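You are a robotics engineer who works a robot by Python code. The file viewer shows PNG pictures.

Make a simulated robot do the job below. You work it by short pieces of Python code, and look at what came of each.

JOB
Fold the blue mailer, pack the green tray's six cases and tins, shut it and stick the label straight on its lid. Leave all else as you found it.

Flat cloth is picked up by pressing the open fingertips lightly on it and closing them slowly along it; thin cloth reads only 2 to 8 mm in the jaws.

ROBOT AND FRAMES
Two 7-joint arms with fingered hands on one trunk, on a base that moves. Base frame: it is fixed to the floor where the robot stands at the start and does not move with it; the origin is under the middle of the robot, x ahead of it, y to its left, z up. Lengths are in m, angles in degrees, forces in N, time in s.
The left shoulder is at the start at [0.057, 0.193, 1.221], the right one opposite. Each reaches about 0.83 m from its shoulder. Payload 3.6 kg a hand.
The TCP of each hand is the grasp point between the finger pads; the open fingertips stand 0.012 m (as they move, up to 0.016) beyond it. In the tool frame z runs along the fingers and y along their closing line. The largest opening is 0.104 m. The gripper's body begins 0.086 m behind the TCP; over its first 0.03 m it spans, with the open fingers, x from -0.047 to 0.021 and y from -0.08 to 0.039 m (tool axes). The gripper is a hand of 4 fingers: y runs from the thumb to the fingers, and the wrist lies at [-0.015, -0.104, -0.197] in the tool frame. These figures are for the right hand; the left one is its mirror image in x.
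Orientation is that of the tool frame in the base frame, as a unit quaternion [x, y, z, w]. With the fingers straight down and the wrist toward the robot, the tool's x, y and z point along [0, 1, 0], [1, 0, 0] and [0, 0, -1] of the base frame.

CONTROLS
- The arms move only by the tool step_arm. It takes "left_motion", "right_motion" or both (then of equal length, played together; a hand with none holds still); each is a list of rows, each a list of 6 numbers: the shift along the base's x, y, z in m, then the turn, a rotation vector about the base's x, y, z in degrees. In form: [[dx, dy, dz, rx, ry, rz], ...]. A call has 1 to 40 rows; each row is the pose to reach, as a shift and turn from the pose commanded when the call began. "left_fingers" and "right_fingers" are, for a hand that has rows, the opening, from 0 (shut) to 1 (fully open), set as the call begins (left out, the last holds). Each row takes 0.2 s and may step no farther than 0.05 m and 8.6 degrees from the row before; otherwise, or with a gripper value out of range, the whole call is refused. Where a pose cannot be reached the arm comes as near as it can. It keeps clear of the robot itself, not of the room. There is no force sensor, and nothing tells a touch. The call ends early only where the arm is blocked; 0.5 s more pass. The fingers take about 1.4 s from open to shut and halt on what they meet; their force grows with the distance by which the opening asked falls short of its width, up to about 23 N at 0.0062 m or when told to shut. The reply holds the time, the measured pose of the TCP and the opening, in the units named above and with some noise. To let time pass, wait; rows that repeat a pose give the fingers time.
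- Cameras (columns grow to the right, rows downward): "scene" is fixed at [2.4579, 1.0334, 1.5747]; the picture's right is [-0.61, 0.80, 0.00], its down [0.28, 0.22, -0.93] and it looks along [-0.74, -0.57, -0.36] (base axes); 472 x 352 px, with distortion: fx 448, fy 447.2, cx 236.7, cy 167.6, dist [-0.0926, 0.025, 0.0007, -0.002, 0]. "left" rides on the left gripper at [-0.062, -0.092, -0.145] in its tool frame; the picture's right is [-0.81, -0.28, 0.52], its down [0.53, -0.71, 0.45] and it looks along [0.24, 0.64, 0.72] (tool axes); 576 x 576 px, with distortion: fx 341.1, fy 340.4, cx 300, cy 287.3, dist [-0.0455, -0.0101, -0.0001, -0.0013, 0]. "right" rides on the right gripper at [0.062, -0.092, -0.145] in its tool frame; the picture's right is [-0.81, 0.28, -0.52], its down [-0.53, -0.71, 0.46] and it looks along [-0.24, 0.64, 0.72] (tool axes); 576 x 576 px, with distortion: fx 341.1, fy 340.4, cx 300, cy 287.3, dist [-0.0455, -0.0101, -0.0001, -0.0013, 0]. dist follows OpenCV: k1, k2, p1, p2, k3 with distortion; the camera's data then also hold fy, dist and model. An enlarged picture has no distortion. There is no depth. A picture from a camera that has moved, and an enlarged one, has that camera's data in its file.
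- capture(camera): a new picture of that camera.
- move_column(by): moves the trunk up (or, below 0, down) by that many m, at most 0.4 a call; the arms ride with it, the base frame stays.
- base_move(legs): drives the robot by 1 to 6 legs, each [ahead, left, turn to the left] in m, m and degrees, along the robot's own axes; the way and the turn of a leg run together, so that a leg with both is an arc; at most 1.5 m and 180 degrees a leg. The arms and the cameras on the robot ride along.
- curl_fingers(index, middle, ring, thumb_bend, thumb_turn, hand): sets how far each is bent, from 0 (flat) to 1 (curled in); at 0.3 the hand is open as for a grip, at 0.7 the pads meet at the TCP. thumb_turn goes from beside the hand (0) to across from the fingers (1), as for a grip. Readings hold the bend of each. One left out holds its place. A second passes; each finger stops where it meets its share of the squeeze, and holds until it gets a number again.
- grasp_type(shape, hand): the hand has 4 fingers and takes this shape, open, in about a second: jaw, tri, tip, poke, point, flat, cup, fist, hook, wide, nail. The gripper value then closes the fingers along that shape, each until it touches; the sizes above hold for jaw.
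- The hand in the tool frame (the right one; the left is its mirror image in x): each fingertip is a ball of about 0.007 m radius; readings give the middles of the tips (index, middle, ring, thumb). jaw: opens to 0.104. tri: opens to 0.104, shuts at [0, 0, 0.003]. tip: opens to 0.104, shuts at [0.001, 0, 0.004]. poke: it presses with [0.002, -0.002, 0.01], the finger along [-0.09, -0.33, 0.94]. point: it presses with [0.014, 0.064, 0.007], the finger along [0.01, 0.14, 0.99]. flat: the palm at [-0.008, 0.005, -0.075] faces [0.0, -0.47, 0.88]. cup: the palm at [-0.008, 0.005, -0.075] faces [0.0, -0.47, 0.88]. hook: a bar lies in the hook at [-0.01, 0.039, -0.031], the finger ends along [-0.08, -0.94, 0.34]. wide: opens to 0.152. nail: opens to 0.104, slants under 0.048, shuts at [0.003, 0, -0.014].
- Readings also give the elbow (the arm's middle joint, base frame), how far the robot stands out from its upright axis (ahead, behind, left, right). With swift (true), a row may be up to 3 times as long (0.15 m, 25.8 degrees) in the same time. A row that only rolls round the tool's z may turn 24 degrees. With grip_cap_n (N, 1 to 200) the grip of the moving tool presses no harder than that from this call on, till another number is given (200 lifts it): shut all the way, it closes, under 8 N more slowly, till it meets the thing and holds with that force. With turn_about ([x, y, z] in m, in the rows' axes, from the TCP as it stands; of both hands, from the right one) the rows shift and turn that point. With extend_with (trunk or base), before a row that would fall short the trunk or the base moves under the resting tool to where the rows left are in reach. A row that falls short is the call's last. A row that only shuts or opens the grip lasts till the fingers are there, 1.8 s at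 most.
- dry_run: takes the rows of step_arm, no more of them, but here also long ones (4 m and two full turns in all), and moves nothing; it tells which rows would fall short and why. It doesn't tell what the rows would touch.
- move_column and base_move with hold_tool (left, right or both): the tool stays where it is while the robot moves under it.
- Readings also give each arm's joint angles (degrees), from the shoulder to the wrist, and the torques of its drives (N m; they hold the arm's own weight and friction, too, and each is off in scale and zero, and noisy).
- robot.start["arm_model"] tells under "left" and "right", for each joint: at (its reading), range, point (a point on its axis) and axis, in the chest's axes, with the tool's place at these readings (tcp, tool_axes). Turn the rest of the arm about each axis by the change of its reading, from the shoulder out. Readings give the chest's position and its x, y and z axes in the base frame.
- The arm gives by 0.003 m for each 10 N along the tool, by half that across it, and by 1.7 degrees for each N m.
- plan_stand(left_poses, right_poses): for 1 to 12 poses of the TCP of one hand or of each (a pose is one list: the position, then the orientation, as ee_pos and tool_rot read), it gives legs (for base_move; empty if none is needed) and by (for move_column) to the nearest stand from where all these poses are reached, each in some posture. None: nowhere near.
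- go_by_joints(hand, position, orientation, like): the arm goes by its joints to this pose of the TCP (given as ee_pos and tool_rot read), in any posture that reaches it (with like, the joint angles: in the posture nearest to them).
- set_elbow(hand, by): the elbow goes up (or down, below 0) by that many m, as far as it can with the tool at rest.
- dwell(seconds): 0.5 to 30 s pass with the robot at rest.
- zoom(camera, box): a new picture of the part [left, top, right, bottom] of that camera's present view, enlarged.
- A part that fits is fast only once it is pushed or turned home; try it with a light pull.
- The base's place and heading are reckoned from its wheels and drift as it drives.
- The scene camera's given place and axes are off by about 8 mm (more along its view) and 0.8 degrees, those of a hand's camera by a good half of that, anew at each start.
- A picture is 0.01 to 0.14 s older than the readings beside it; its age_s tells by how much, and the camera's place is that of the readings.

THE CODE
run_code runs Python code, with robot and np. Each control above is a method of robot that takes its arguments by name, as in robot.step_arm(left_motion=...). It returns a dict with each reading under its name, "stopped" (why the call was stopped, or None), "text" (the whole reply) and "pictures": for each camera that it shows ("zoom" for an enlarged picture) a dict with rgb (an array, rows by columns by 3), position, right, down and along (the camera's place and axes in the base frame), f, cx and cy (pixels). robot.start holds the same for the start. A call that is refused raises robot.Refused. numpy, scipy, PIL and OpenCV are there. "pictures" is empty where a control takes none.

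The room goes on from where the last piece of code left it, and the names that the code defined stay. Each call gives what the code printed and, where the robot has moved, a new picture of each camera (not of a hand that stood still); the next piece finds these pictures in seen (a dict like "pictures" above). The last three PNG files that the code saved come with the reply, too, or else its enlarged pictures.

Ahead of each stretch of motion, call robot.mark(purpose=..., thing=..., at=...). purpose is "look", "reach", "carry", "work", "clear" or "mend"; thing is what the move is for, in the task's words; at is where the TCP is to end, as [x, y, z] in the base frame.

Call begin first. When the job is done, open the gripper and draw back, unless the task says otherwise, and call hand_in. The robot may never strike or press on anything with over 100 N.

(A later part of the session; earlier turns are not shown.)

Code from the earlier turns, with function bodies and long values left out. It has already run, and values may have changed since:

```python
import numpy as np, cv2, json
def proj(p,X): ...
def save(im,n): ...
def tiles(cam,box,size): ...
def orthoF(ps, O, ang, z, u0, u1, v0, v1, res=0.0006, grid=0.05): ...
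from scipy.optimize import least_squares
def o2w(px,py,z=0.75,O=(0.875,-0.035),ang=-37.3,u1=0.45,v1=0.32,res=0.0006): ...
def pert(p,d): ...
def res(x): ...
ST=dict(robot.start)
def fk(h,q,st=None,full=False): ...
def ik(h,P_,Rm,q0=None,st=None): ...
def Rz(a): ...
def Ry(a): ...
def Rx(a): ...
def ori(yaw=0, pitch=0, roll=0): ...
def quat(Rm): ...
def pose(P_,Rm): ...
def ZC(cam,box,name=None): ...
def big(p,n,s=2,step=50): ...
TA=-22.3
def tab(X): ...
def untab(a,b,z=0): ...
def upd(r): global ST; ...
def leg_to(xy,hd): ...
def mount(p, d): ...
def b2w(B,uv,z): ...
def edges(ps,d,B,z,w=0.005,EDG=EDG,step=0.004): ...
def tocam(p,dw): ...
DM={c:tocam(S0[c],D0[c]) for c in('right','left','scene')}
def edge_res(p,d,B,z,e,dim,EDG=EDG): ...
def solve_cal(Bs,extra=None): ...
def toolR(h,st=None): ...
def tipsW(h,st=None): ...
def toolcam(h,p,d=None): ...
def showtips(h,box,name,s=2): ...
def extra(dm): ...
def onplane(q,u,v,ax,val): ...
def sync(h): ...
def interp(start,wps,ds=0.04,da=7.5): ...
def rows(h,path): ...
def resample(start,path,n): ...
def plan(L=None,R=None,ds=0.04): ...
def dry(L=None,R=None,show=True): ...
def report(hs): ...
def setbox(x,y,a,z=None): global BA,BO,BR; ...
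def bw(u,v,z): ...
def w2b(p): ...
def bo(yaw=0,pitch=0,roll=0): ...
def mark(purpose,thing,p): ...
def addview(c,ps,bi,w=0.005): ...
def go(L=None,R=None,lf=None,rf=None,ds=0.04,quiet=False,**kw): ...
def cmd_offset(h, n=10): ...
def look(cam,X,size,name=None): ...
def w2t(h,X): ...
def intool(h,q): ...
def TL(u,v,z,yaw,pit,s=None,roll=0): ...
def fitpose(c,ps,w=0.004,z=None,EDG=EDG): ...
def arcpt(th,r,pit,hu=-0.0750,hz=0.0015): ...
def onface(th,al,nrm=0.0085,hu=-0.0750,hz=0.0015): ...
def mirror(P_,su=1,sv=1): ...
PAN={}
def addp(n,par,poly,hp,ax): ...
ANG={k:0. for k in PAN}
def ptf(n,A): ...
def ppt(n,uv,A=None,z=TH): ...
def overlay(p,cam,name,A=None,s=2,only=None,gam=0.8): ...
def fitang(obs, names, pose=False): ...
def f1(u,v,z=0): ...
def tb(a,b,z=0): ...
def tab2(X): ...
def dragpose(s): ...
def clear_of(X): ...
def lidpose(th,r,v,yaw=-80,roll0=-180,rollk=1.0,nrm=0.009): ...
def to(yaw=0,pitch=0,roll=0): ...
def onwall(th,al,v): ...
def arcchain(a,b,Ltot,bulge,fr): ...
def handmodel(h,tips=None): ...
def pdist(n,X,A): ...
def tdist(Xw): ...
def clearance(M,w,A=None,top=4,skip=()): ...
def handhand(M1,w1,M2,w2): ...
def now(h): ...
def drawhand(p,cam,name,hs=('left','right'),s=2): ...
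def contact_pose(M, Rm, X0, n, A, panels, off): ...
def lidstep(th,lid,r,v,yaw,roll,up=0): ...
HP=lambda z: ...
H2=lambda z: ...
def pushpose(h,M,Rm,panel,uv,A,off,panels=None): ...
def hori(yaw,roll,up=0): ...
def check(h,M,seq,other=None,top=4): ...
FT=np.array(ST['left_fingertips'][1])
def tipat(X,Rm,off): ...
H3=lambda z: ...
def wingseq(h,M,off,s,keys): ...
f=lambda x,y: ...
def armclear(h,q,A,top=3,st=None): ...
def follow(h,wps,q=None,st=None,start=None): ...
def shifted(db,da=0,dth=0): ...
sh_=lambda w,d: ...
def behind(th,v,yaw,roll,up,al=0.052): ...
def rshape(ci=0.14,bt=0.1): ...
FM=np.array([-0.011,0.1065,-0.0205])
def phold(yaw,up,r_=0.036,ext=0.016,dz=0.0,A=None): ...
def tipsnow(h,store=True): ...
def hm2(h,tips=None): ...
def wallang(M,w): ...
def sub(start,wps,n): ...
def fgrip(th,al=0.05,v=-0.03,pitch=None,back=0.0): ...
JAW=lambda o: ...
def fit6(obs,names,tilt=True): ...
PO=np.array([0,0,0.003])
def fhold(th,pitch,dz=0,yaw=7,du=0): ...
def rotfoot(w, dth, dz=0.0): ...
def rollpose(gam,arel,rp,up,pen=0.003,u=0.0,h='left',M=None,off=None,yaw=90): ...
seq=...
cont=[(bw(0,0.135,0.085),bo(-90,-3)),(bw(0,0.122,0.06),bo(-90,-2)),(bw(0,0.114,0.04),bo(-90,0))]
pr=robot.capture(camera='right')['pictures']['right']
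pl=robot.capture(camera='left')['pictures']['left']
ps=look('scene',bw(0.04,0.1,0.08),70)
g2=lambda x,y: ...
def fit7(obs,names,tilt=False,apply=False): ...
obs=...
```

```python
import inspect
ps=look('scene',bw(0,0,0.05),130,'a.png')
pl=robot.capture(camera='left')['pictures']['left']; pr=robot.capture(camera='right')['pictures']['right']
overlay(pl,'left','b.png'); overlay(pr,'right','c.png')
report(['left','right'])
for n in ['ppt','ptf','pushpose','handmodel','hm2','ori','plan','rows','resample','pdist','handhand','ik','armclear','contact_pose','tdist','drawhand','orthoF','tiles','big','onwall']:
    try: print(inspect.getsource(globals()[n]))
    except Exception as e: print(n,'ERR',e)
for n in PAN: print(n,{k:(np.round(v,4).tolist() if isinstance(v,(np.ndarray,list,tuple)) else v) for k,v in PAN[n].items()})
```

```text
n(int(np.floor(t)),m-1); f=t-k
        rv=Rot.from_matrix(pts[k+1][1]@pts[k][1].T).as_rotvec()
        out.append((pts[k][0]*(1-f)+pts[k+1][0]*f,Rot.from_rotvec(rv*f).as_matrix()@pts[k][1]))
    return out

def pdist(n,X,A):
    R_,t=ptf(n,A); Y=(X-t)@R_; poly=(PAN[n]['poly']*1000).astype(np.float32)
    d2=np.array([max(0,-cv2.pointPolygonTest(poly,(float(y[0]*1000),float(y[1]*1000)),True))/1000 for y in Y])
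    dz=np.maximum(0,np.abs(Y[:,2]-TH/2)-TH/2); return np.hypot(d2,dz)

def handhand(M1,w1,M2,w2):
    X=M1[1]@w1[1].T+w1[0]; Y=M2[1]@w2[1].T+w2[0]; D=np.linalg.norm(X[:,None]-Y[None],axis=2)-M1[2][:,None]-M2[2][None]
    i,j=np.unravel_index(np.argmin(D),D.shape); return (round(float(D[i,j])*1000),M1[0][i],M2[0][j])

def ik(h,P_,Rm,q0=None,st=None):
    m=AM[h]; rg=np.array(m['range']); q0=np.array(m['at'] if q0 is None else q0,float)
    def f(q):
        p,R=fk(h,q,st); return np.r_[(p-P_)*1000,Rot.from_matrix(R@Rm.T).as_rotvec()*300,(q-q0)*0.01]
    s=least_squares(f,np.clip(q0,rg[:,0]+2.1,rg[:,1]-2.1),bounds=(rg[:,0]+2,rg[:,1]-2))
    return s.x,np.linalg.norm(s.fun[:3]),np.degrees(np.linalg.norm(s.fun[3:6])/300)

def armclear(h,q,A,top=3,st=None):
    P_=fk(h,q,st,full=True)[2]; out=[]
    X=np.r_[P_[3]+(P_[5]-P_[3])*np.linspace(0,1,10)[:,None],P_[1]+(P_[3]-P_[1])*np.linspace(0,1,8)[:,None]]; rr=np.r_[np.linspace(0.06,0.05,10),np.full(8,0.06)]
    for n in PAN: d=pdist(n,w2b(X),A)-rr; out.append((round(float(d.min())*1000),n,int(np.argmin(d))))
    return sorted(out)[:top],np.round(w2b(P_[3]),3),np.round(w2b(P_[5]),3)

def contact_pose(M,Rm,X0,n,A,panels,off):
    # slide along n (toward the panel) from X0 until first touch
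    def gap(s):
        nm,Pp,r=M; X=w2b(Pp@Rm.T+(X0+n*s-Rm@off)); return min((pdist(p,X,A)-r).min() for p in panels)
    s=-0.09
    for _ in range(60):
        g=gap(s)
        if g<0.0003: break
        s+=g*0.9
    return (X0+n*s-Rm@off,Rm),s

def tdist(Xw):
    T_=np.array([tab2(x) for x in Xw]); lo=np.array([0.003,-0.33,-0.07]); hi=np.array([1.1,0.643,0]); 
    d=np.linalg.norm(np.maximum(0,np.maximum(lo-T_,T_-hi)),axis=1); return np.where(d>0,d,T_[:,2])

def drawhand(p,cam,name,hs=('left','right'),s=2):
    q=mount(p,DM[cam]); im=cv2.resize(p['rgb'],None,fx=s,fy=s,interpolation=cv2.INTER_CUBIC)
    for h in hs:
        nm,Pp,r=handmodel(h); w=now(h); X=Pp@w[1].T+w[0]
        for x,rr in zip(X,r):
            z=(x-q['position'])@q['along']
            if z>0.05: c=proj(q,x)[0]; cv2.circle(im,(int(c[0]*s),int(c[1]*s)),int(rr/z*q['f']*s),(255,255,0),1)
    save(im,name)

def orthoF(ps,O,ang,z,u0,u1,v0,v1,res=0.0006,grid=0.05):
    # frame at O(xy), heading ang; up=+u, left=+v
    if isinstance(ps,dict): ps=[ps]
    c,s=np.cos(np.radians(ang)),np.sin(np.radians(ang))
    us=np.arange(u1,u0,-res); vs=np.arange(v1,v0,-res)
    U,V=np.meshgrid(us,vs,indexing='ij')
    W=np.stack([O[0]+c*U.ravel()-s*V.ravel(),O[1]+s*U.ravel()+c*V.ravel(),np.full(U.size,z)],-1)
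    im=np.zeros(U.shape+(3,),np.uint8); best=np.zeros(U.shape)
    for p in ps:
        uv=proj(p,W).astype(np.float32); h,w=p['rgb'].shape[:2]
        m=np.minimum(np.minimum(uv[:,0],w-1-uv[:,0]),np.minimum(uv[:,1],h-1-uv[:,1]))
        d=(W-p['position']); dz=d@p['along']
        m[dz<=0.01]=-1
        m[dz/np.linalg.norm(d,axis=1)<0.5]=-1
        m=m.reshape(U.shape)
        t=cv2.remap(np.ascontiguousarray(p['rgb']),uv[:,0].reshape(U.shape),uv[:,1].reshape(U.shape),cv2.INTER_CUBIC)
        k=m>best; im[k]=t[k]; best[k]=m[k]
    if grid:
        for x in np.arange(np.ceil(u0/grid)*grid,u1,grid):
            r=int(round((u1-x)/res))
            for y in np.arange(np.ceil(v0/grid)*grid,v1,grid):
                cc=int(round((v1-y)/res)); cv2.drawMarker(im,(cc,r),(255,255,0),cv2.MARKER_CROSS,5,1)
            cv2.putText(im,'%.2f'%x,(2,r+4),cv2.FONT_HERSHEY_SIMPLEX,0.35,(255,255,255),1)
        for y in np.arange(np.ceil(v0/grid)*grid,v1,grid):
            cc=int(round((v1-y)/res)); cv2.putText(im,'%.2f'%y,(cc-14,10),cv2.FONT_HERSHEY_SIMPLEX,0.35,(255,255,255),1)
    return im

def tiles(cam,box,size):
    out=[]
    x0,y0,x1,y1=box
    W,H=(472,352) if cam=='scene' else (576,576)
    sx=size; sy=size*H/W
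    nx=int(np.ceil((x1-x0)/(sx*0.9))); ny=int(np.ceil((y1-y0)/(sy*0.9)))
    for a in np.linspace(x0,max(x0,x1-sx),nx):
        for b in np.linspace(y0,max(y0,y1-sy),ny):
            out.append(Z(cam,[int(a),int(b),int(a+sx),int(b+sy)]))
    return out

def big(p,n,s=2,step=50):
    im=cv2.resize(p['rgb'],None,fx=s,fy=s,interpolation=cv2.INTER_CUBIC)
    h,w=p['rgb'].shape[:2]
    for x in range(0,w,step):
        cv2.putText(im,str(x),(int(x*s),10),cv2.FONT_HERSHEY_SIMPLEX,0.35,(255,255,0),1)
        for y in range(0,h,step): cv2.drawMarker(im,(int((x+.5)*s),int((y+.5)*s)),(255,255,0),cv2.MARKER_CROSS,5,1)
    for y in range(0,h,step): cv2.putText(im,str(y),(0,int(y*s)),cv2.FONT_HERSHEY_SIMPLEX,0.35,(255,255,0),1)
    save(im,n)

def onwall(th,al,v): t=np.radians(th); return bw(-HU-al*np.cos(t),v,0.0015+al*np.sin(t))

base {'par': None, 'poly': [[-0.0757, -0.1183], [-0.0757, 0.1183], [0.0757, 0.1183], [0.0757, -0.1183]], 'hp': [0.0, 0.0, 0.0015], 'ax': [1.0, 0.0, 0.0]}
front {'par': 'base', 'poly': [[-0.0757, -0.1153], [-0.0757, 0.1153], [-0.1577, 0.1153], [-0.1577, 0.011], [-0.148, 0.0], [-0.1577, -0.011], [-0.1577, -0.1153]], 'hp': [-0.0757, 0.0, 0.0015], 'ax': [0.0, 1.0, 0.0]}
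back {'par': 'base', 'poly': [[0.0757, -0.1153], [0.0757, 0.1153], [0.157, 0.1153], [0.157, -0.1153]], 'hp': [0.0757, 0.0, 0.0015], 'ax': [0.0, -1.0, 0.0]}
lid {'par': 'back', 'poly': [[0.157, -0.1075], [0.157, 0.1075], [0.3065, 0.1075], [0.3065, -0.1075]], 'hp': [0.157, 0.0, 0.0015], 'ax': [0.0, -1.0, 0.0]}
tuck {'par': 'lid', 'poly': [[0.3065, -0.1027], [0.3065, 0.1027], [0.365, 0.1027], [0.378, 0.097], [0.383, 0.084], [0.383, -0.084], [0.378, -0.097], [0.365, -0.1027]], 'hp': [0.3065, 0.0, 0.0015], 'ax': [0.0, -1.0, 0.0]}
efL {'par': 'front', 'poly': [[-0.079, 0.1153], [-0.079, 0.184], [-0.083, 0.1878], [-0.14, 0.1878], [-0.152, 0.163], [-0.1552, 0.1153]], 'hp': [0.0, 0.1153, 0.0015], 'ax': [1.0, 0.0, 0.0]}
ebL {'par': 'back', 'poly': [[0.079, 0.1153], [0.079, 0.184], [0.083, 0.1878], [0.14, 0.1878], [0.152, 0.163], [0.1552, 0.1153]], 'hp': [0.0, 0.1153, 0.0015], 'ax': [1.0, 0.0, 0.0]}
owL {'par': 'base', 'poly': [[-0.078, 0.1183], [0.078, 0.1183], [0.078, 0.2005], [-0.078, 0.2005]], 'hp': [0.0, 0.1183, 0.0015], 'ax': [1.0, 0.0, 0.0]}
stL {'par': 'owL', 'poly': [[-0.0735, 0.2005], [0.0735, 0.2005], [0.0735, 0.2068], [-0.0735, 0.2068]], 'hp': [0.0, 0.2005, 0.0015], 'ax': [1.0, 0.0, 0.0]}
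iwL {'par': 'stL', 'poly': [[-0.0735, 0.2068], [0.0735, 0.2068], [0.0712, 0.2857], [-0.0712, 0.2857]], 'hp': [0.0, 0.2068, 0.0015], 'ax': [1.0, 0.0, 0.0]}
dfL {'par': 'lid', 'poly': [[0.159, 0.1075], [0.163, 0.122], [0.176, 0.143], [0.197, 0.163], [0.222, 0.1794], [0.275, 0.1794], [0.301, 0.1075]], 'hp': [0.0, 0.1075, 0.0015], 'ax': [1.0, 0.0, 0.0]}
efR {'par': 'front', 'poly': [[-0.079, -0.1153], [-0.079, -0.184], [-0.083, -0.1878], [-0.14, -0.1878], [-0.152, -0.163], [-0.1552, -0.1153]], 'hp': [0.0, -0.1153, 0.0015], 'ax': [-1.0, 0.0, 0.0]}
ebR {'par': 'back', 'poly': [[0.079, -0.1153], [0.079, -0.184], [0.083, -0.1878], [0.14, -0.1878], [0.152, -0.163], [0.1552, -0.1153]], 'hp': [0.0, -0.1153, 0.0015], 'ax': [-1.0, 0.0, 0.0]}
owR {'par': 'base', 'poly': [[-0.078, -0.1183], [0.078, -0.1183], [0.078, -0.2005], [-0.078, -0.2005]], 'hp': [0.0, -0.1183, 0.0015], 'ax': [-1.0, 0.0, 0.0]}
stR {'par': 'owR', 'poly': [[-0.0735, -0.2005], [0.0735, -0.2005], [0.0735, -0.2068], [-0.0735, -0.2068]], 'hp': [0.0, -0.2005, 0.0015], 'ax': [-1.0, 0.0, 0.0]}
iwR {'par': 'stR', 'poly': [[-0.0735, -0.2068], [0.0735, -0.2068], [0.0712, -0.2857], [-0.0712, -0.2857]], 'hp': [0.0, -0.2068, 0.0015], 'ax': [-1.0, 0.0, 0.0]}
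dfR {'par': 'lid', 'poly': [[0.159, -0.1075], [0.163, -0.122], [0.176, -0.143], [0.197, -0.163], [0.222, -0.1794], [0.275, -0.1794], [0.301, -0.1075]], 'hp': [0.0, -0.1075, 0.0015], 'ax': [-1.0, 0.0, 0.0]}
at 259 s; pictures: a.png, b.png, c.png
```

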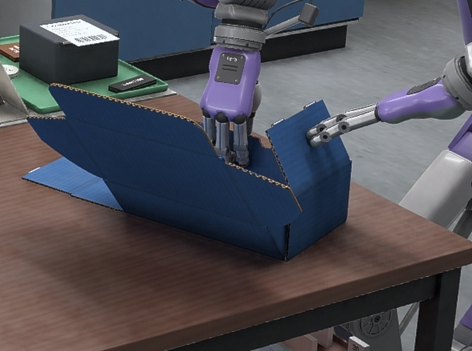

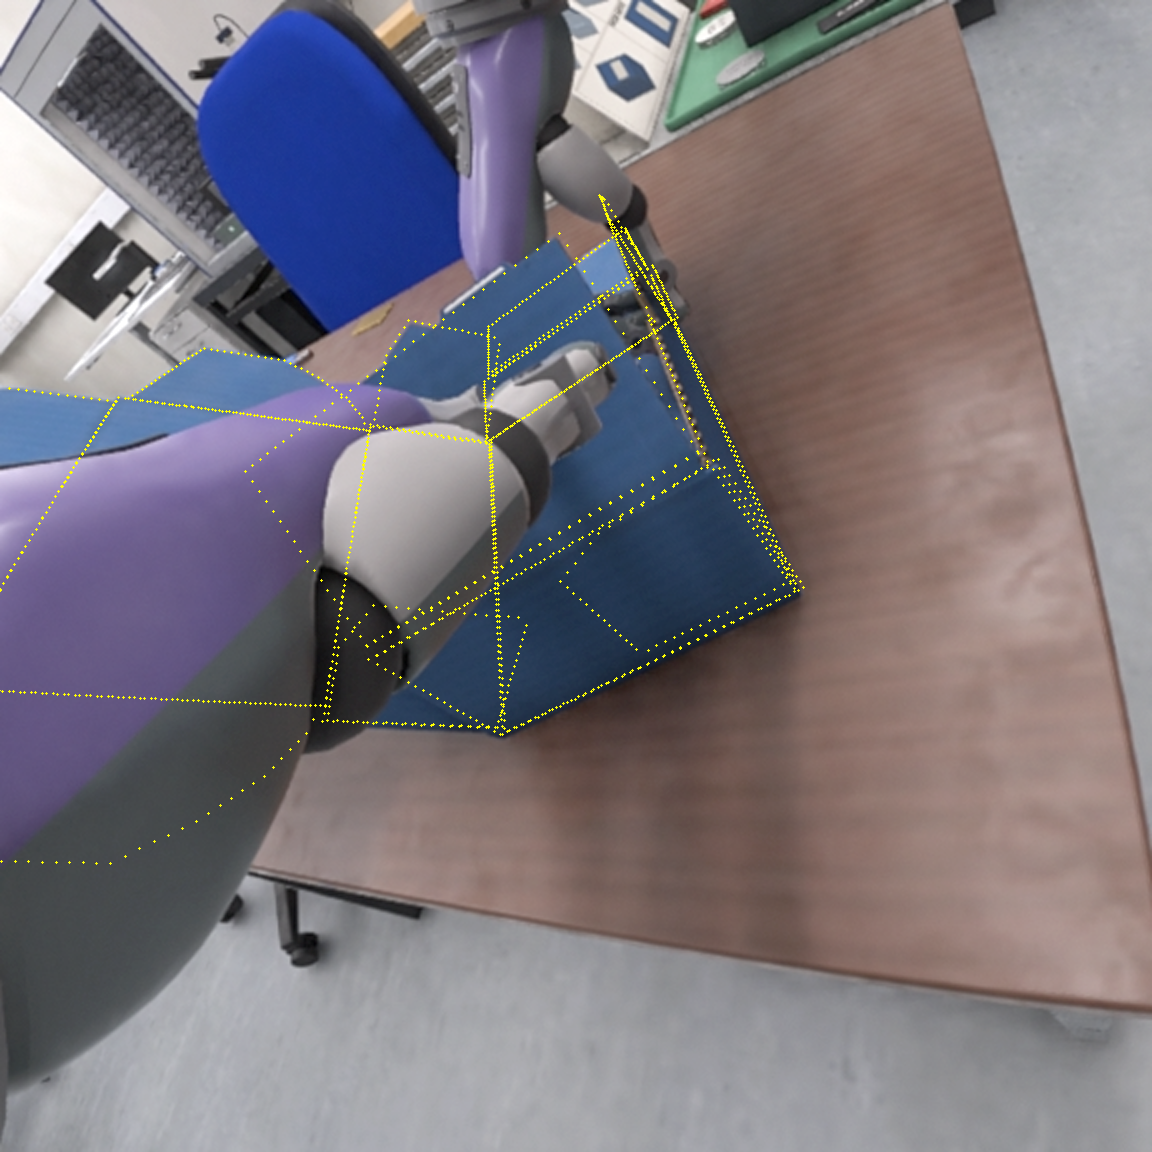

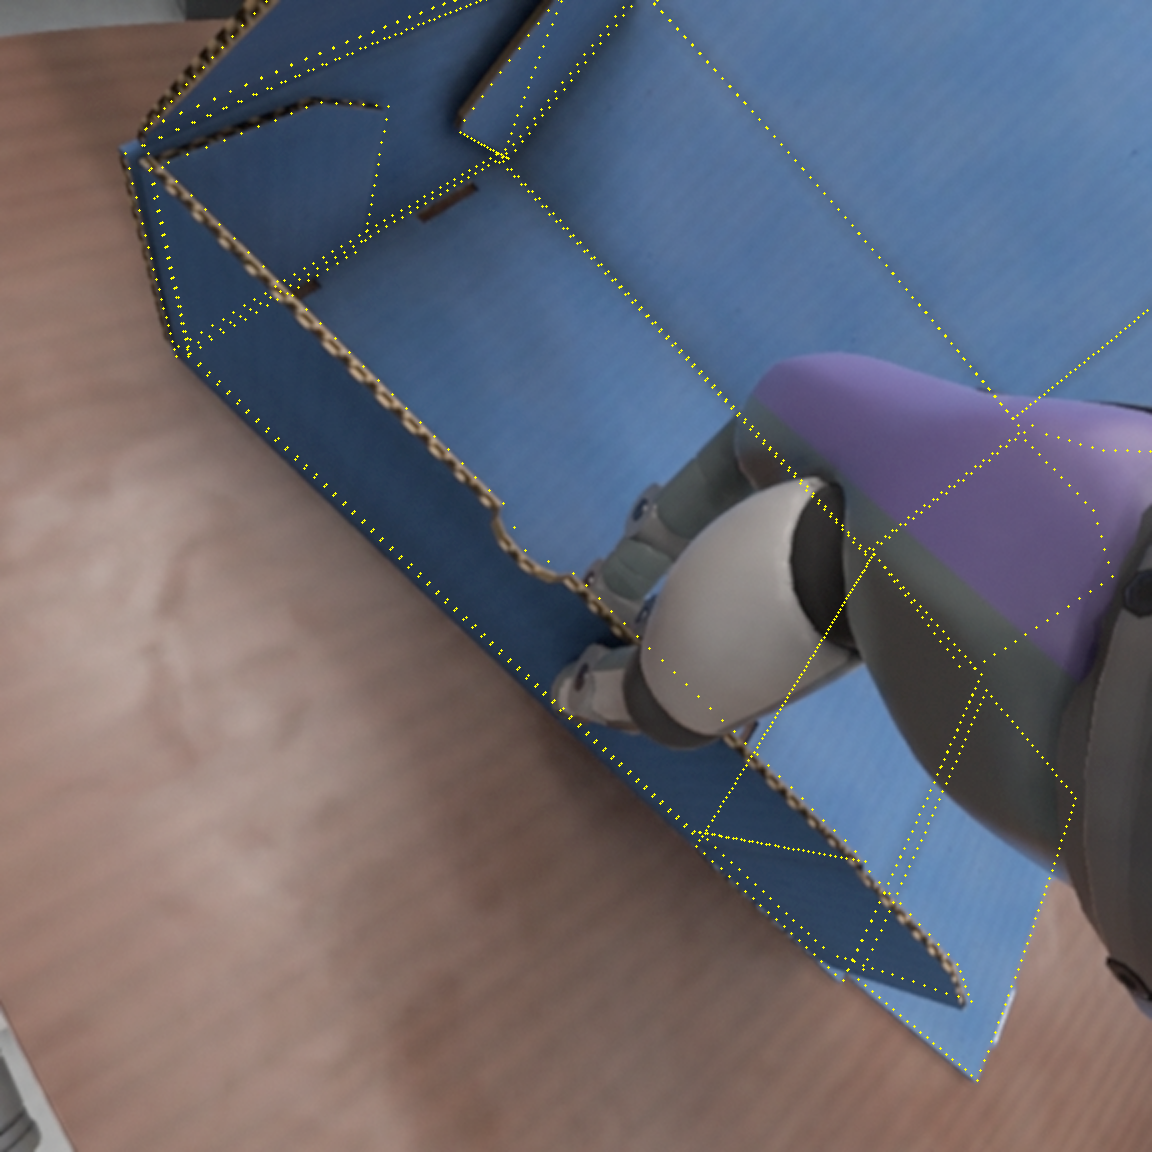

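```python
report(['left','right'])
print(FT,FM,PO)
print(ST['text'][:1500])
```

```text
left t 258.5 box [-0.0309  0.2021  0.0999] err mm [-0.2  1.5  0.9] deg [-0.2 -0.   0.3] open 0.0389 bend [0.0, 0.0, 0.0, 0.7, 0.0]
   q [66.7, 87.3, -53.4, 129.2, -83.2, 38.6, 149.5] tau [5.79, 7.96, 6.59, 0.75, 0.27, -0.97, 0.04]
   tips [[-0.0113, 0.0948, -0.0227], [0.0188, 0.1073, -0.0225], [0.0331, 0.097, -0.0241], [-0.0402, 0.0571, -0.0466]]
right t 258.5 box [-0.0731 -0.0386  0.054 ] err mm [ 1.6 -0.7  1.1] deg [-0.5 -0.7 -0.5] open 0.0 bend [0.69, 0.71, 0.72, 0.7, 1.0]
   q [100.6, 33.1, -86.1, 115.0, 55.9, -76.0, 48.8] tau [12.8, -1.24, 5.48, 2.76, 0.24, 0.59, -0.06]
   tips [[0.0126, 0.0077, 0.0041], [-0.0111, 0.0021, 0.0034], [-0.028, 0.0003, -0.001], [0.0041, -0.0074, 0.0032]]
[ 0.0107  0.1067 -0.0193] [-0.011   0.1065 -0.0205] [0.    0.    0.003]
time: 0.0
left_ee_pos: [0.4644, 0.1259, 0.9327]
left_tool_rot: [0.707, 0.707, 0.0, 0.0]
left_opening: 0.1036
left_shape: jaw
left_bend: [0.3, 0.3, 0.3, 0.3, 0.97]
left_fingertips: [[-0.0061, 0.0577, 0.003], [0.0112, 0.0585, 0.0033], [0.0277, 0.0597, 0.0], [-0.0003, -0.0594, 0.0021]]
left_joint angles: [40.3, 10.8, -17.7, 126.7, 3.8, -104.5, 21.3]
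left_joint torques: [8.87, 0.53, 2.07, 4.58, -0.27, 0.62, 0.04]
left_elbow: [0.1727, 0.241, 0.9353]
right_ee_pos: [0.3911, -0.1528, 0.9374]
right_tool_rot: [0.707, 0.707, 0.0, 0.0]
right_opening: 0.1037
right_shape: jaw
right_bend: [0.3, 0.3, 0.3, 0.3, 0.97]
right_fingertips: [[0.0063, 0.0592, 0.0036], [-0.0105, 0.0591, 0.0031], [-0.0289, 0.0591, -0.0002], [-0.0009, -0.0588, 0.0018]]
right_joint angles: [28.0, 10.5, -11.2, 143.0, 3.0, -109.4, 16.0]
right_joint torques: [7.81, 0.66, 1.16, 4.62, -0.26, 0.74, 0.01]
right_elbow: [0.1125, -0.2437, 0.9163]
trunk travel left (down, up): [-0.45, 0.086]
robot x, y, heading: [0.0017, -0.0026, -0.1]
stands out: [0.542, 0.26, 0.303, 0.302]
chest position: [0.0387, -0.0011, 1.2293]
chest axes: [[0.9193, 0.0, -0.3935], [0.0, 1.0, 0.0], [0.3935, 0.0, 0.9193]]
at 259 s; pictures: none, as the robot has not moved
```

```python
def JL(o): 
    t=np.array(JAW(o)); t[:,0]*=-1; return t
def jawroll(gam,al,rp,p,o,u=-0.011,pen=0.002,h='left',A0_=None):
    s=1 if h=='left' else -1; sd='L' if s>0 else 'R'
    A=dict(A0_ or ANG); A.update({'ow'+sd:gam,'st'+sd:al/2,'iw'+sd:al/2})
    tips=JL(o) if s>0 else np.array(JAW(o)); M=hm2(h,tips)
    k=[i for i,n in enumerate(M[0]) if n[:4] in('inde','midd','ring')]
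    Mf=([M[0][i] for i in k],M[1][k],M[2][k])
    Rm=bo(-90*s,p); off=tips[1]
    R_,t=ptf('iw'+sd,A); X0=BO+BR@ppt('iw'+sd,(u+0.011,s*(0.2005+rp)),A,z=0)[0]; n=BR@R_[:,2]
    X=X0-n*(0.007-pen)
    return (X-Rm@off,Rm),A,M
keys=[(84,25,0.04,15,1),(89,45,0.042,22,1),(89,66,0.044,28,1),(90,90,0.046,28,0.75),(90,110,0.046,22,0.5),(90,130,0.046,14,0.42),(90,150,0.046,6,0.28),(90,170,0.046,0,0.15),(90,180,0.046,0,0.08)]
q=ST['left_joint angles']; MR=hm2('right')
for k in keys:
    w,A,M=jawroll(*k,A0_=dict(ANG,back=50 if k[1]<70 else 88,ebL=100 if k[1]<70 else 90))
    q,e,an=ik('left',w[0],w[1],q)
    th=w2b(w[0]+w[1]@JL(k[4])[3]); fi=w2b(w[0]+w[1]@JL(k[4])[1])
    print(k,np.round(q).astype(int),round(e,1),'tcp',np.round(w2b(w[0]),3),'fi',np.round(fi,3),'th',np.round(th,3),clearance(M,w,A,4),handhand(M,w,MR,now('right')))
```

```text
(84, 25, 0.04, 15, 1) [ 65  83 -50 121 -63  38 126] 0.0 tcp [-0.011  0.179  0.112] fi [-0.     0.121  0.123] th [-0.011  0.237  0.094] [(-2.0, 'iwL', 'middleT'), (27.3, 'stL', 'middleT'), (33.3, 'owL', 'middleT'), (40.7, 'efL', 'indexT')] (121, 'index7', 'palm')
(89, 45, 0.042, 22, 1) [ 60  80 -49 119 -56  33 117] 0.0 tcp [-0.011  0.154  0.101] fi [0.    0.097 0.12 ] th [-0.011  0.208  0.076] [(-2.0, 'iwL', 'middleT'), (29.0, 'stL', 'middleT'), (34.7, 'owL', 'middleT'), (39.5, 'efL', 'indexT')] (98, 'index7', 'palm')
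(89, 66, 0.044, 28, 1) [ 53  76 -46 116 -47  31 104] 0.0 tcp [-0.011  0.139  0.087] fi [-0.     0.085  0.111] th [-0.011  0.191  0.056] [(-2.0, 'iwL', 'middleT'), (30.7, 'stL', 'middleT'), (35.9, 'owL', 'middleT'), (38.0, 'efL', 'indexT')] (87, 'index7', 'palm')
(90, 90, 0.046, 28, 0.75) [ 57  71 -49 115 -54  30 109] 0.0 tcp [-0.011  0.117  0.077] fi [-0.     0.074  0.095] th [-0.011  0.157  0.052] [(-2.0, 'iwL', 'middleT'), (29.9, 'owL', 'thumbT'), (32.2, 'stL', 'indexT'), (33.7, 'efL', 'thumbT')] (75, 'index6', 'palm')
(90, 110, 0.046, 22, 0.5) [ 65  69 -55 116 -71  31 128] 0.0 tcp [-0.011  0.106  0.071] fi [-0.     0.074  0.08 ] th [-0.011  0.136  0.056] [(-2.0, 'iwL', 'middleT'), (9.3, 'owL', 'thumbT'), (13.1, 'efL', 'thumbT'), (18.1, 'ebL', 'thumbT')] (69, 'index5', 'palm')
(90, 130, 0.046, 14, 0.42) [ 70  67 -58 117 -86  38 143] 0.0 tcp [-0.011  0.107  0.063] fi [0.    0.078 0.066] th [-0.011  0.135  0.053] [(-2.0, 'iwL', 'middleT'), (8.4, 'owL', 'thumbT'), (12.1, 'efL', 'thumbT'), (17.3, 'ebL', 'thumbT')] (69, 'index5', 'index2')
(90, 150, 0.046, 6, 0.28) [ 74  64 -60 118 -96  46 154] 0.0 tcp [-0.011  0.109  0.056] fi [-0.     0.087  0.054] th [-0.011  0.131  0.051] [(-2.0, 'iwL', 'middleT'), (3.9, 'owL', 'thumbT'), (7.7, 'efL', 'thumbT'), (14.1, 'ebL', 'thumbT')] (69, 'index4', 'index2')
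(90, 170, 0.046, 0, 0.15) [  77   62  -62  118 -100   53  159] 0.0 tcp [-0.011  0.114  0.05 ] fi [-0.     0.099  0.046] th [-0.011  0.129  0.047] [(-2.0, 'iwL', 'middleT'), (2.5, 'owL', 'thumbT'), (6.3, 'efL', 'thumbT'), (8.8, 'ebL', 'middleT')] (74, 'index3', 'index2')
(90, 180, 0.046, 0, 0.08) [  77   62  -62  118 -100   53  158] 0.0 tcp [-0.011  0.117  0.048] fi [-0.     0.106  0.044] th [-0.011  0.129  0.045] [(-2.0, 'iwL', 'indexT'), (0.6, 'efL', 'indexT'), (2.0, 'owL', 'thumbT'), (2.3, 'ebL', 'ringT')] (79, 'index3', 'index2')
at 259 s; pictures: none, as the robot has not moved
```

```python
w1,A1,M1=jawroll(89,66,0.044,28,1)
mark('work','left side wall of the mailer',w1[0])
r=upd(robot.grasp_type(shape='jaw',hand='left'))
report(['left','right'])
print(np.round(w2b(tipsW('left')),4))
ps=look('scene',bw(0,0.05,0.05),100,'a.png')
pl=robot.capture(camera='left')['pictures']['left']; pr=robot.capture(camera='right')['pictures']['right']
overlay(pl,'left','b.png'); overlay(pr,'right','c.png')
```

```text
left t 259.6 box [-0.0303  0.2014  0.0993] err mm [0.4 0.8 0.3] deg [-0.1  0.1  0.2] open 0.0989 bend [0.32, 0.29, 0.28, 0.32, 0.88]
   q [66.8, 87.1, -53.4, 129.1, -83.2, 38.8, 149.5] tau [5.72, 7.84, 6.5, 1.33, 0.14, -0.58, 0.06]
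   tips [[-0.0065, 0.0558, 0.0044], [0.0102, 0.0616, 0.0027], [0.0265, 0.0629, -0.001], [-0.0103, -0.0511, 0.004]]
right t 259.6 box [-0.0742 -0.0383  0.0536] err mm [ 0.5 -0.5  0.7] deg [-0.3 -0.7 -0.1] open 0.0 bend [0.69, 0.71, 0.72, 0.7, 1.0]
   q [100.6, 33.0, -86.1, 115.0, 56.1, -76.0, 48.6] tau [13.64, -0.47, 5.48, 2.08, 0.14, 0.32, -0.06]
   tips [[0.0091, 0.0088, 0.0048], [-0.0112, 0.0052, 0.0028], [-0.0269, -0.0002, -0.0012], [0.0015, -0.0062, 0.0029]]
[[-0.0309  0.145   0.0998]
 [-0.0137  0.1412  0.102 ]
 [ 0.0026  0.1419  0.1058]
 [-0.0458  0.2506  0.0908]]
at 262 s; pictures: scene, left, a.png, b.png, c.png
```

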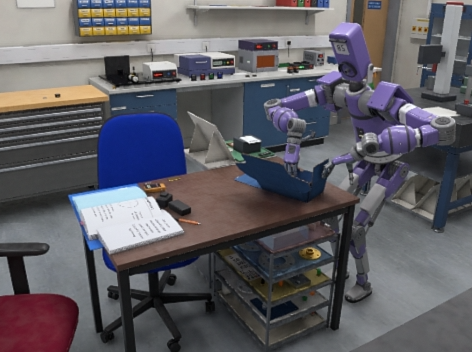

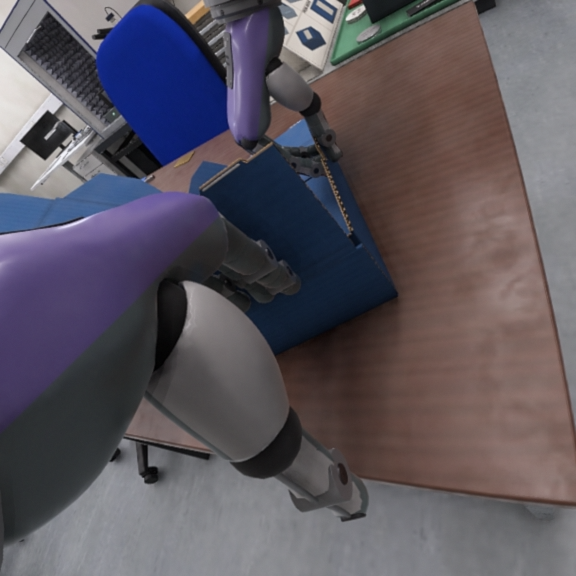

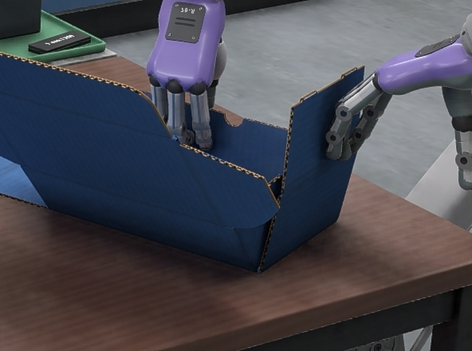

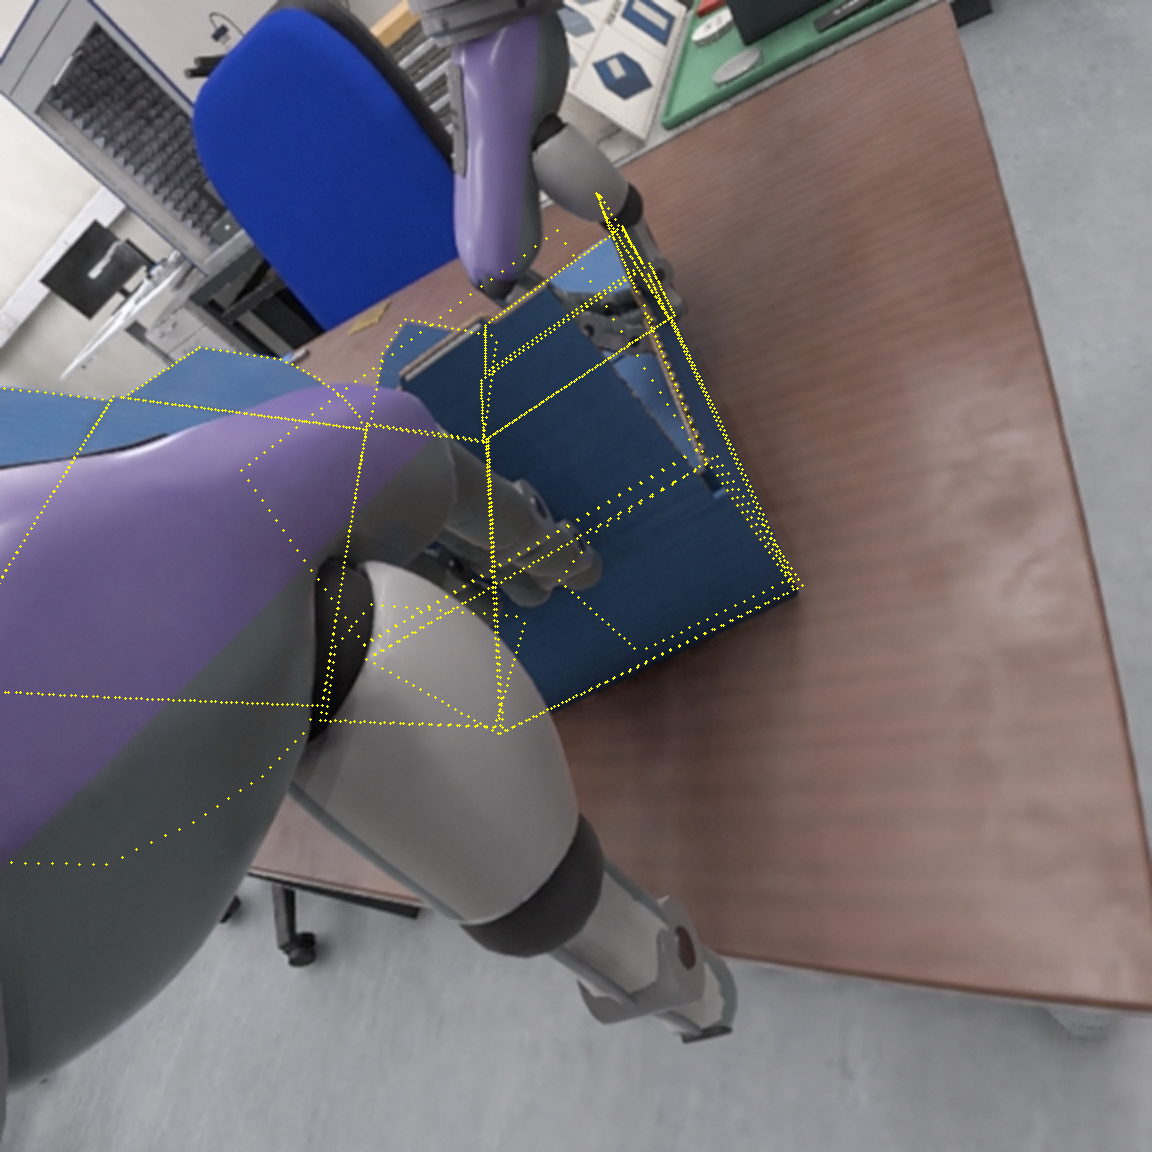

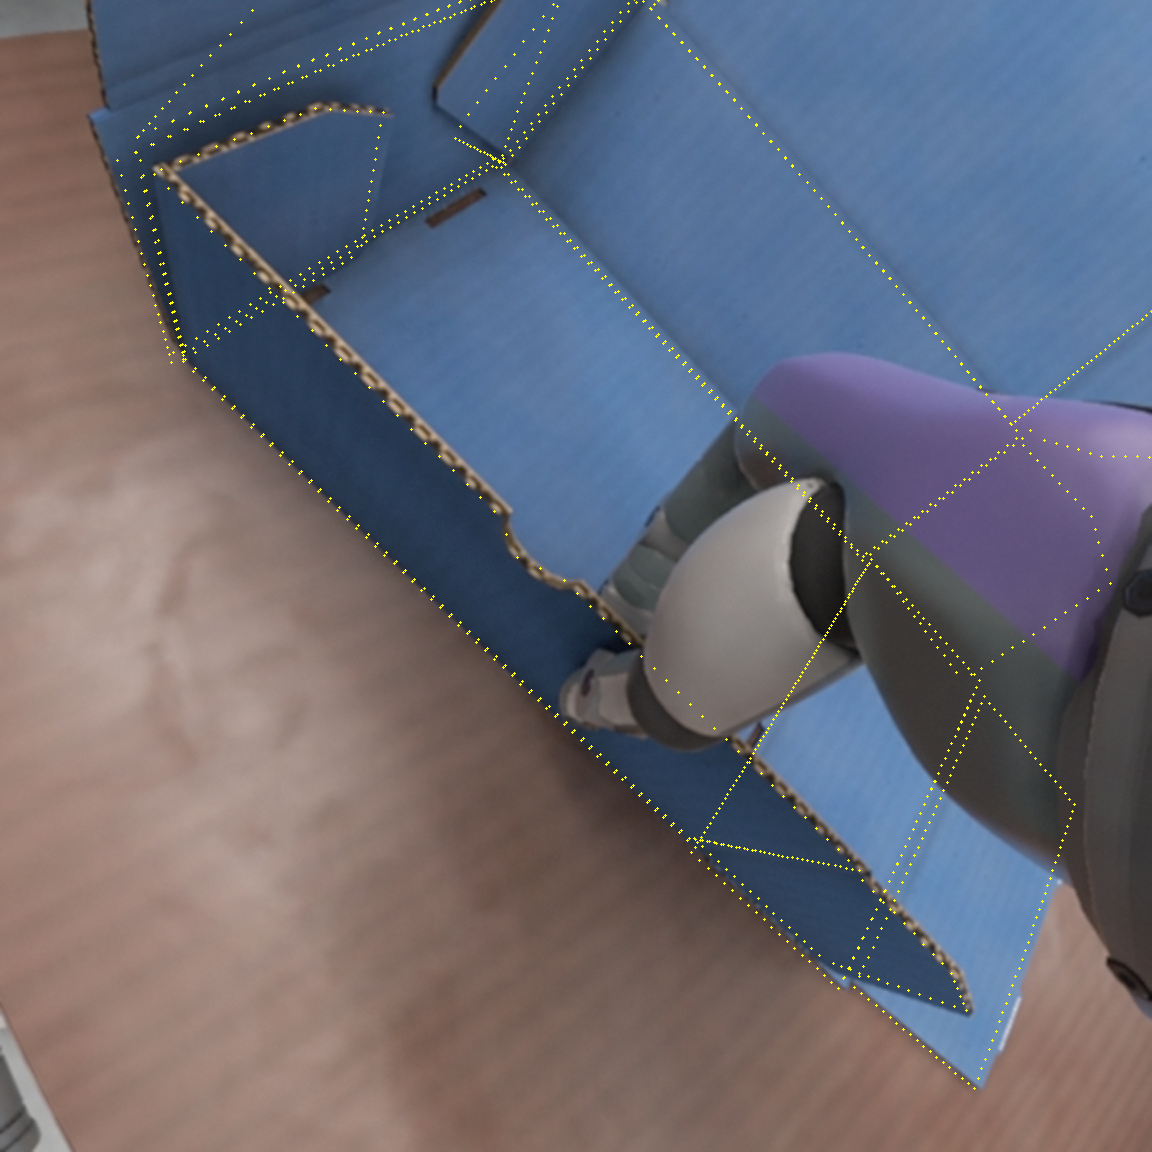

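```python
tipL=JL(1)[1]
wps=[tipat(bw(-0.010,0.144,0.114),bo(-85,13),tipL),tipat(bw(-0.005,0.136,0.124),bo(-88,19),tipL),jawroll(85,26,0.044,23,1)[0],jawroll(89,40,0.045,26,1)[0],jawroll(89,52,0.045,28,1)[0]]
t=dry(L=wps)
if t.startswith('every'):
    go(L=wps,ds=0.012)
    report(['right'])
    print(np.round(w2b(tipsW('left')),4))
    A=dict(ANG,stL=26,iwL=26,ebL=100)
    ps=look('scene',bw(0,0.05,0.05),100,'a.png')
    pl=robot.capture(camera='left')['pictures']['left']; pr=robot.capture(camera='right')['pictures']['right']
    overlay(pl,'left','b.png',A); overlay(pr,'right','c.png',A)
```

```text
every row is in reach
left t 266.3 box [-0.0088  0.1488  0.0953] err mm [2.2 3.8 0.7] deg [ 0.1 -0.1  0.5] open 0.0961 bend [0.32, 0.31, 0.3, 0.35, 0.97]
   q [60.3, 79.5, -53.7, 116.3, -40.6, 29.6, 99.2] tau [6.0, 7.43, 5.86, 2.41, 0.47, -0.1, 0.03]
   tips [[-0.0065, 0.0558, 0.0044], [0.0114, 0.0579, 0.0043], [0.0263, 0.0602, -0.0003], [-0.0004, -0.0593, 0.0017]]
right t 266.3 box [-0.0755 -0.0378  0.054 ] err mm [-0.8  0.   1.1] deg [-0.1 -0.5  0.1] open 0.0 bend [0.7, 0.71, 0.72, 0.7, 1.0]
   q [100.5, 33.2, -86.1, 114.9, 56.4, -75.7, 48.1] tau [14.04, -0.12, 6.66, 1.93, -0.17, 0.79, 0.09]
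   tips [[0.0029, 0.0071, 0.0029], [-0.0096, 0.0046, 0.004], [-0.0267, 0.0005, -0.0013], [-0.0014, -0.006, 0.0035]]
[[-0.0149  0.0974  0.1175]
 [ 0.003   0.0958  0.1186]
 [ 0.0179  0.096   0.1238]
 [-0.0096  0.2004  0.066 ]]
at 268 s; pictures: scene, left, a.png, b.png, c.png
```

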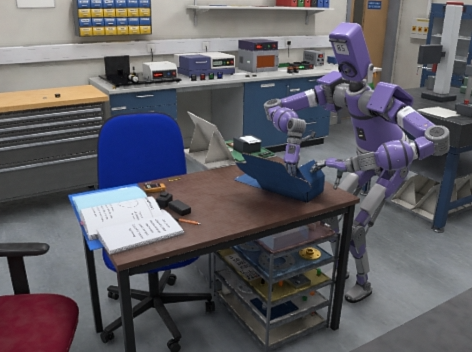

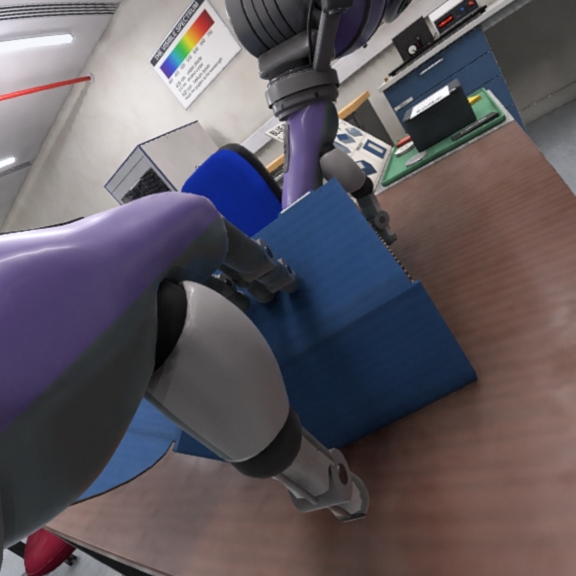

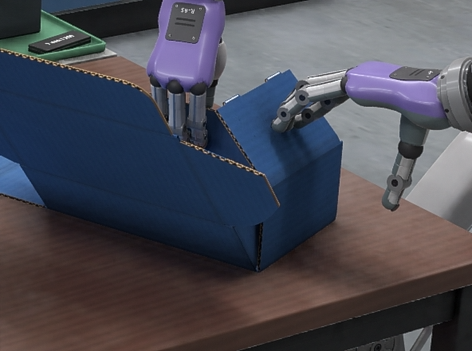

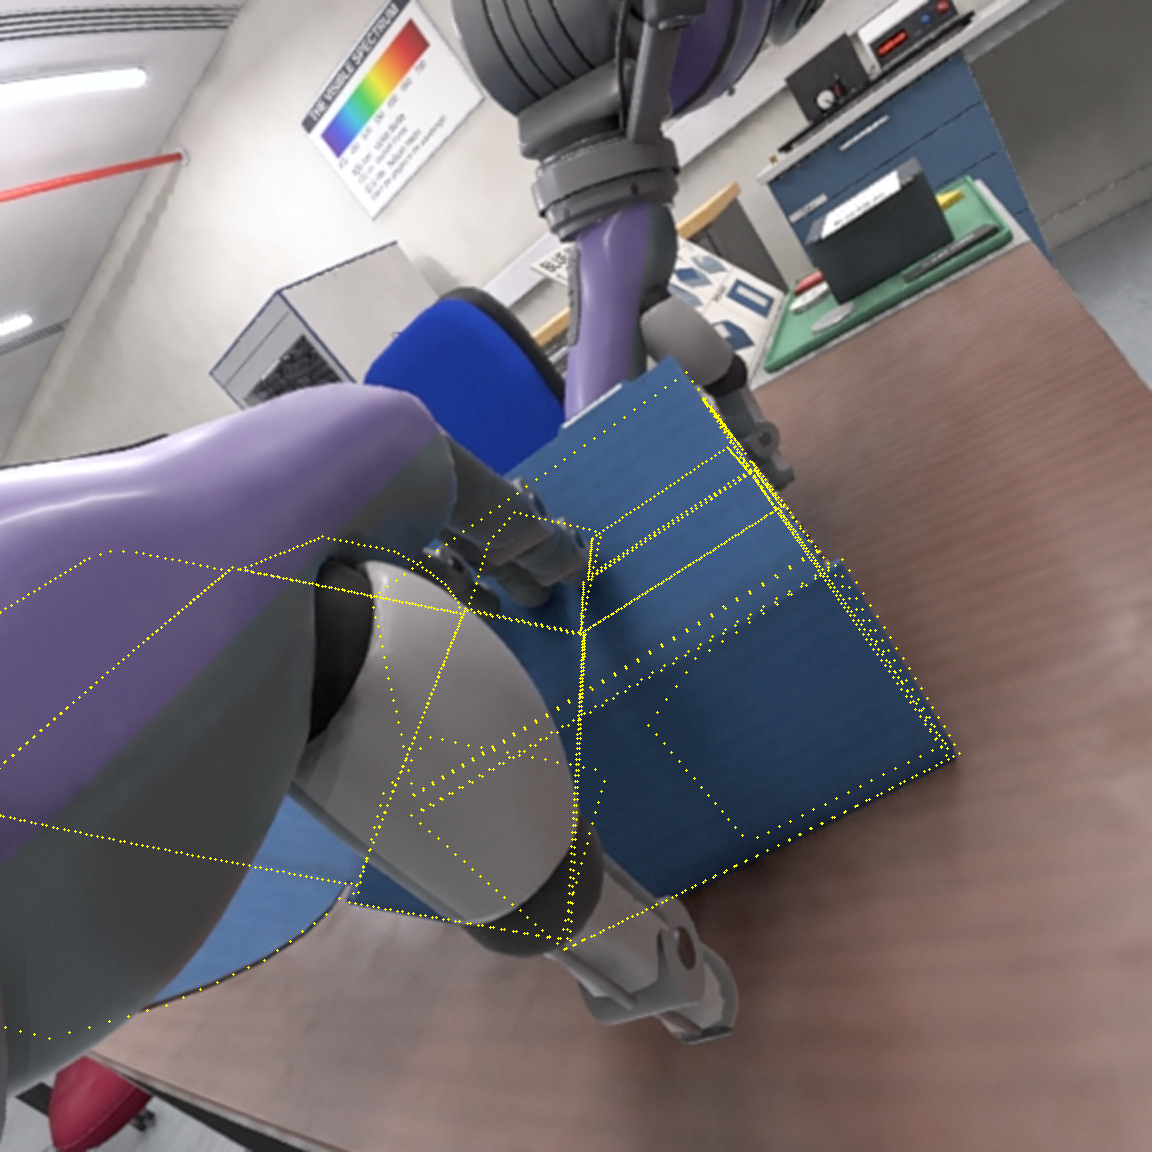

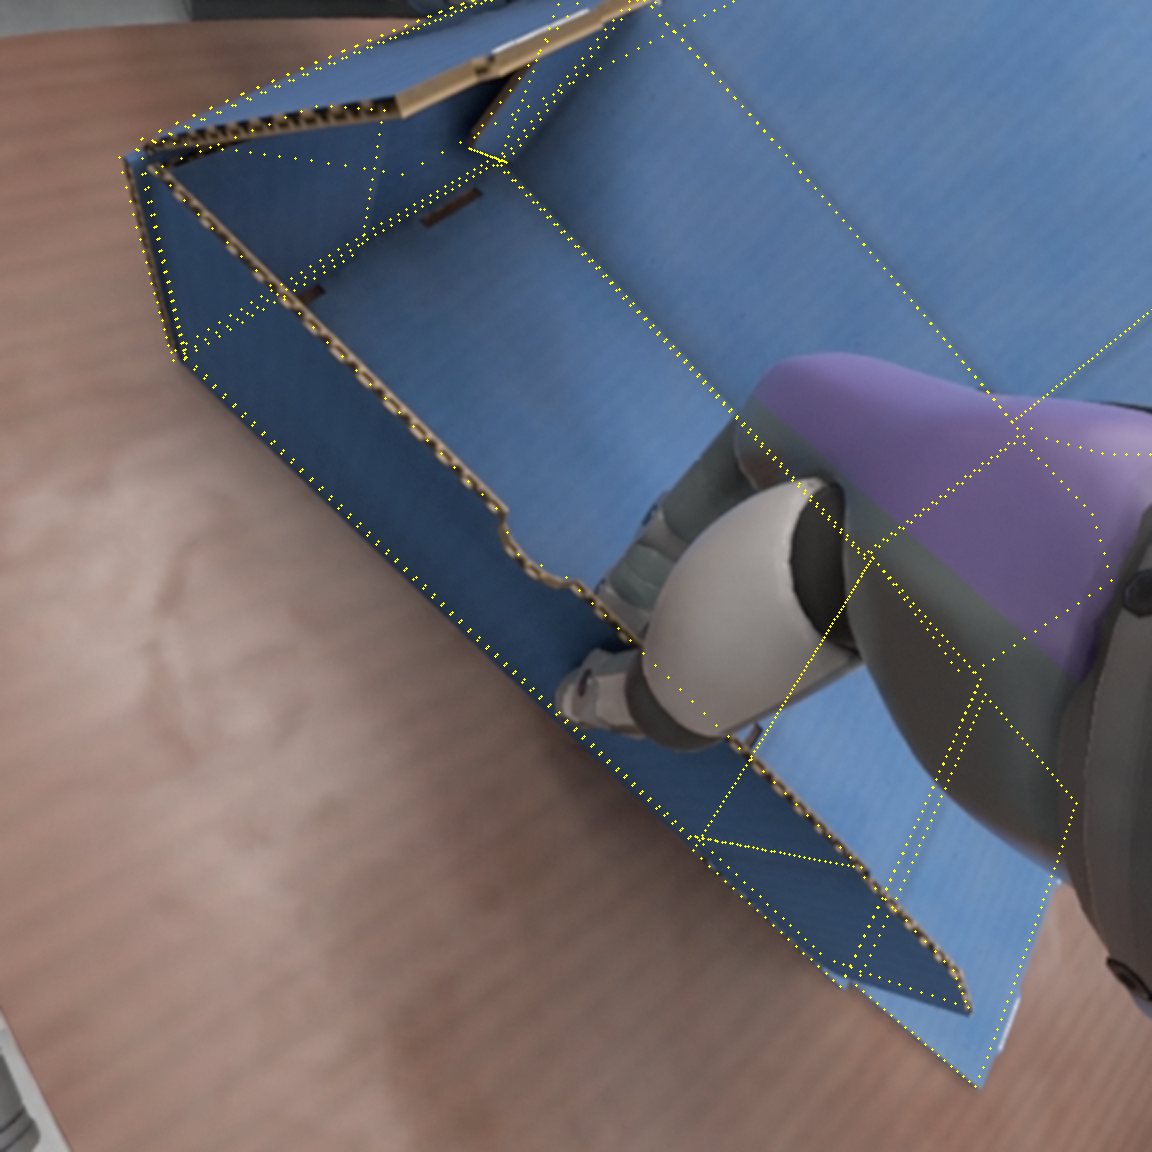

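```python
f=lambda x,y:np.array([x/2-0.5,y/2-0.5])
obs=[(pr,'right','iwL',(-0.0712,0.2857),f(400,106)),(pl,'left','iwL',(-0.0712,0.2857),f(672,357)),(pl,'left','owL',(-0.078,0.2005),f(838,562)),(pr,'right','owL',(-0.078,0.2005),f(126,157)),(pl,'left','owL',(-0.078,0.1183),f(953,756)),(pr,'right','efR',(-0.14,-0.1878),f(968,1012))]
fit7(obs,['aL','owL','front'])
wps=[jawroll(89.5,62,0.045,28,1)[0],jawroll(90,72,0.045,28,1)[0]]
go(L=wps,ds=0.008)
print(np.round(w2b(tipsW('left')),4))
A=dict(ANG,stL=33,iwL=33,ebL=108)
ps=look('scene',bw(0.04,0.09,0.06),80,'a.png')
pl=robot.capture(camera='left')['pictures']['left']; pr=robot.capture(camera='right')['pictures']['right']
overlay(pl,'left','b.png',A); overlay(pr,'right','c.png',A)
```

```text
{'aL': 45.4, 'owL': 90.2, 'front': 86.5} pose [ 2.6 -0.4  0.6] res [-1, 0, -1, 1, -1, 0, 1, 0, 2, 0, 1, 0]
left t 271.5 box [-0.0093  0.1345  0.0839] err mm [1.7 0.7 1.1] deg [-0.4 -0.1  0.3] open 0.0968 bend [0.31, 0.3, 0.3, 0.35, 0.97]
   q [60.9, 76.3, -55.0, 115.4, -43.6, 28.5, 100.7] tau [5.94, 7.8, 5.56, 2.11, 0.24, -0.17, 0.03]
   tips [[-0.0066, 0.057, 0.0038], [0.0104, 0.0601, 0.0038], [0.0263, 0.0602, -0.0003], [-0.0004, -0.0593, 0.0017]]
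[[-0.0156  0.0825  0.1076]
 [ 0.0014  0.0798  0.1091]
 [ 0.0173  0.0818  0.1128]
 [-0.0099  0.1858  0.0542]]
at 274 s; pictures: scene, left, a.png, b.png, c.png
```

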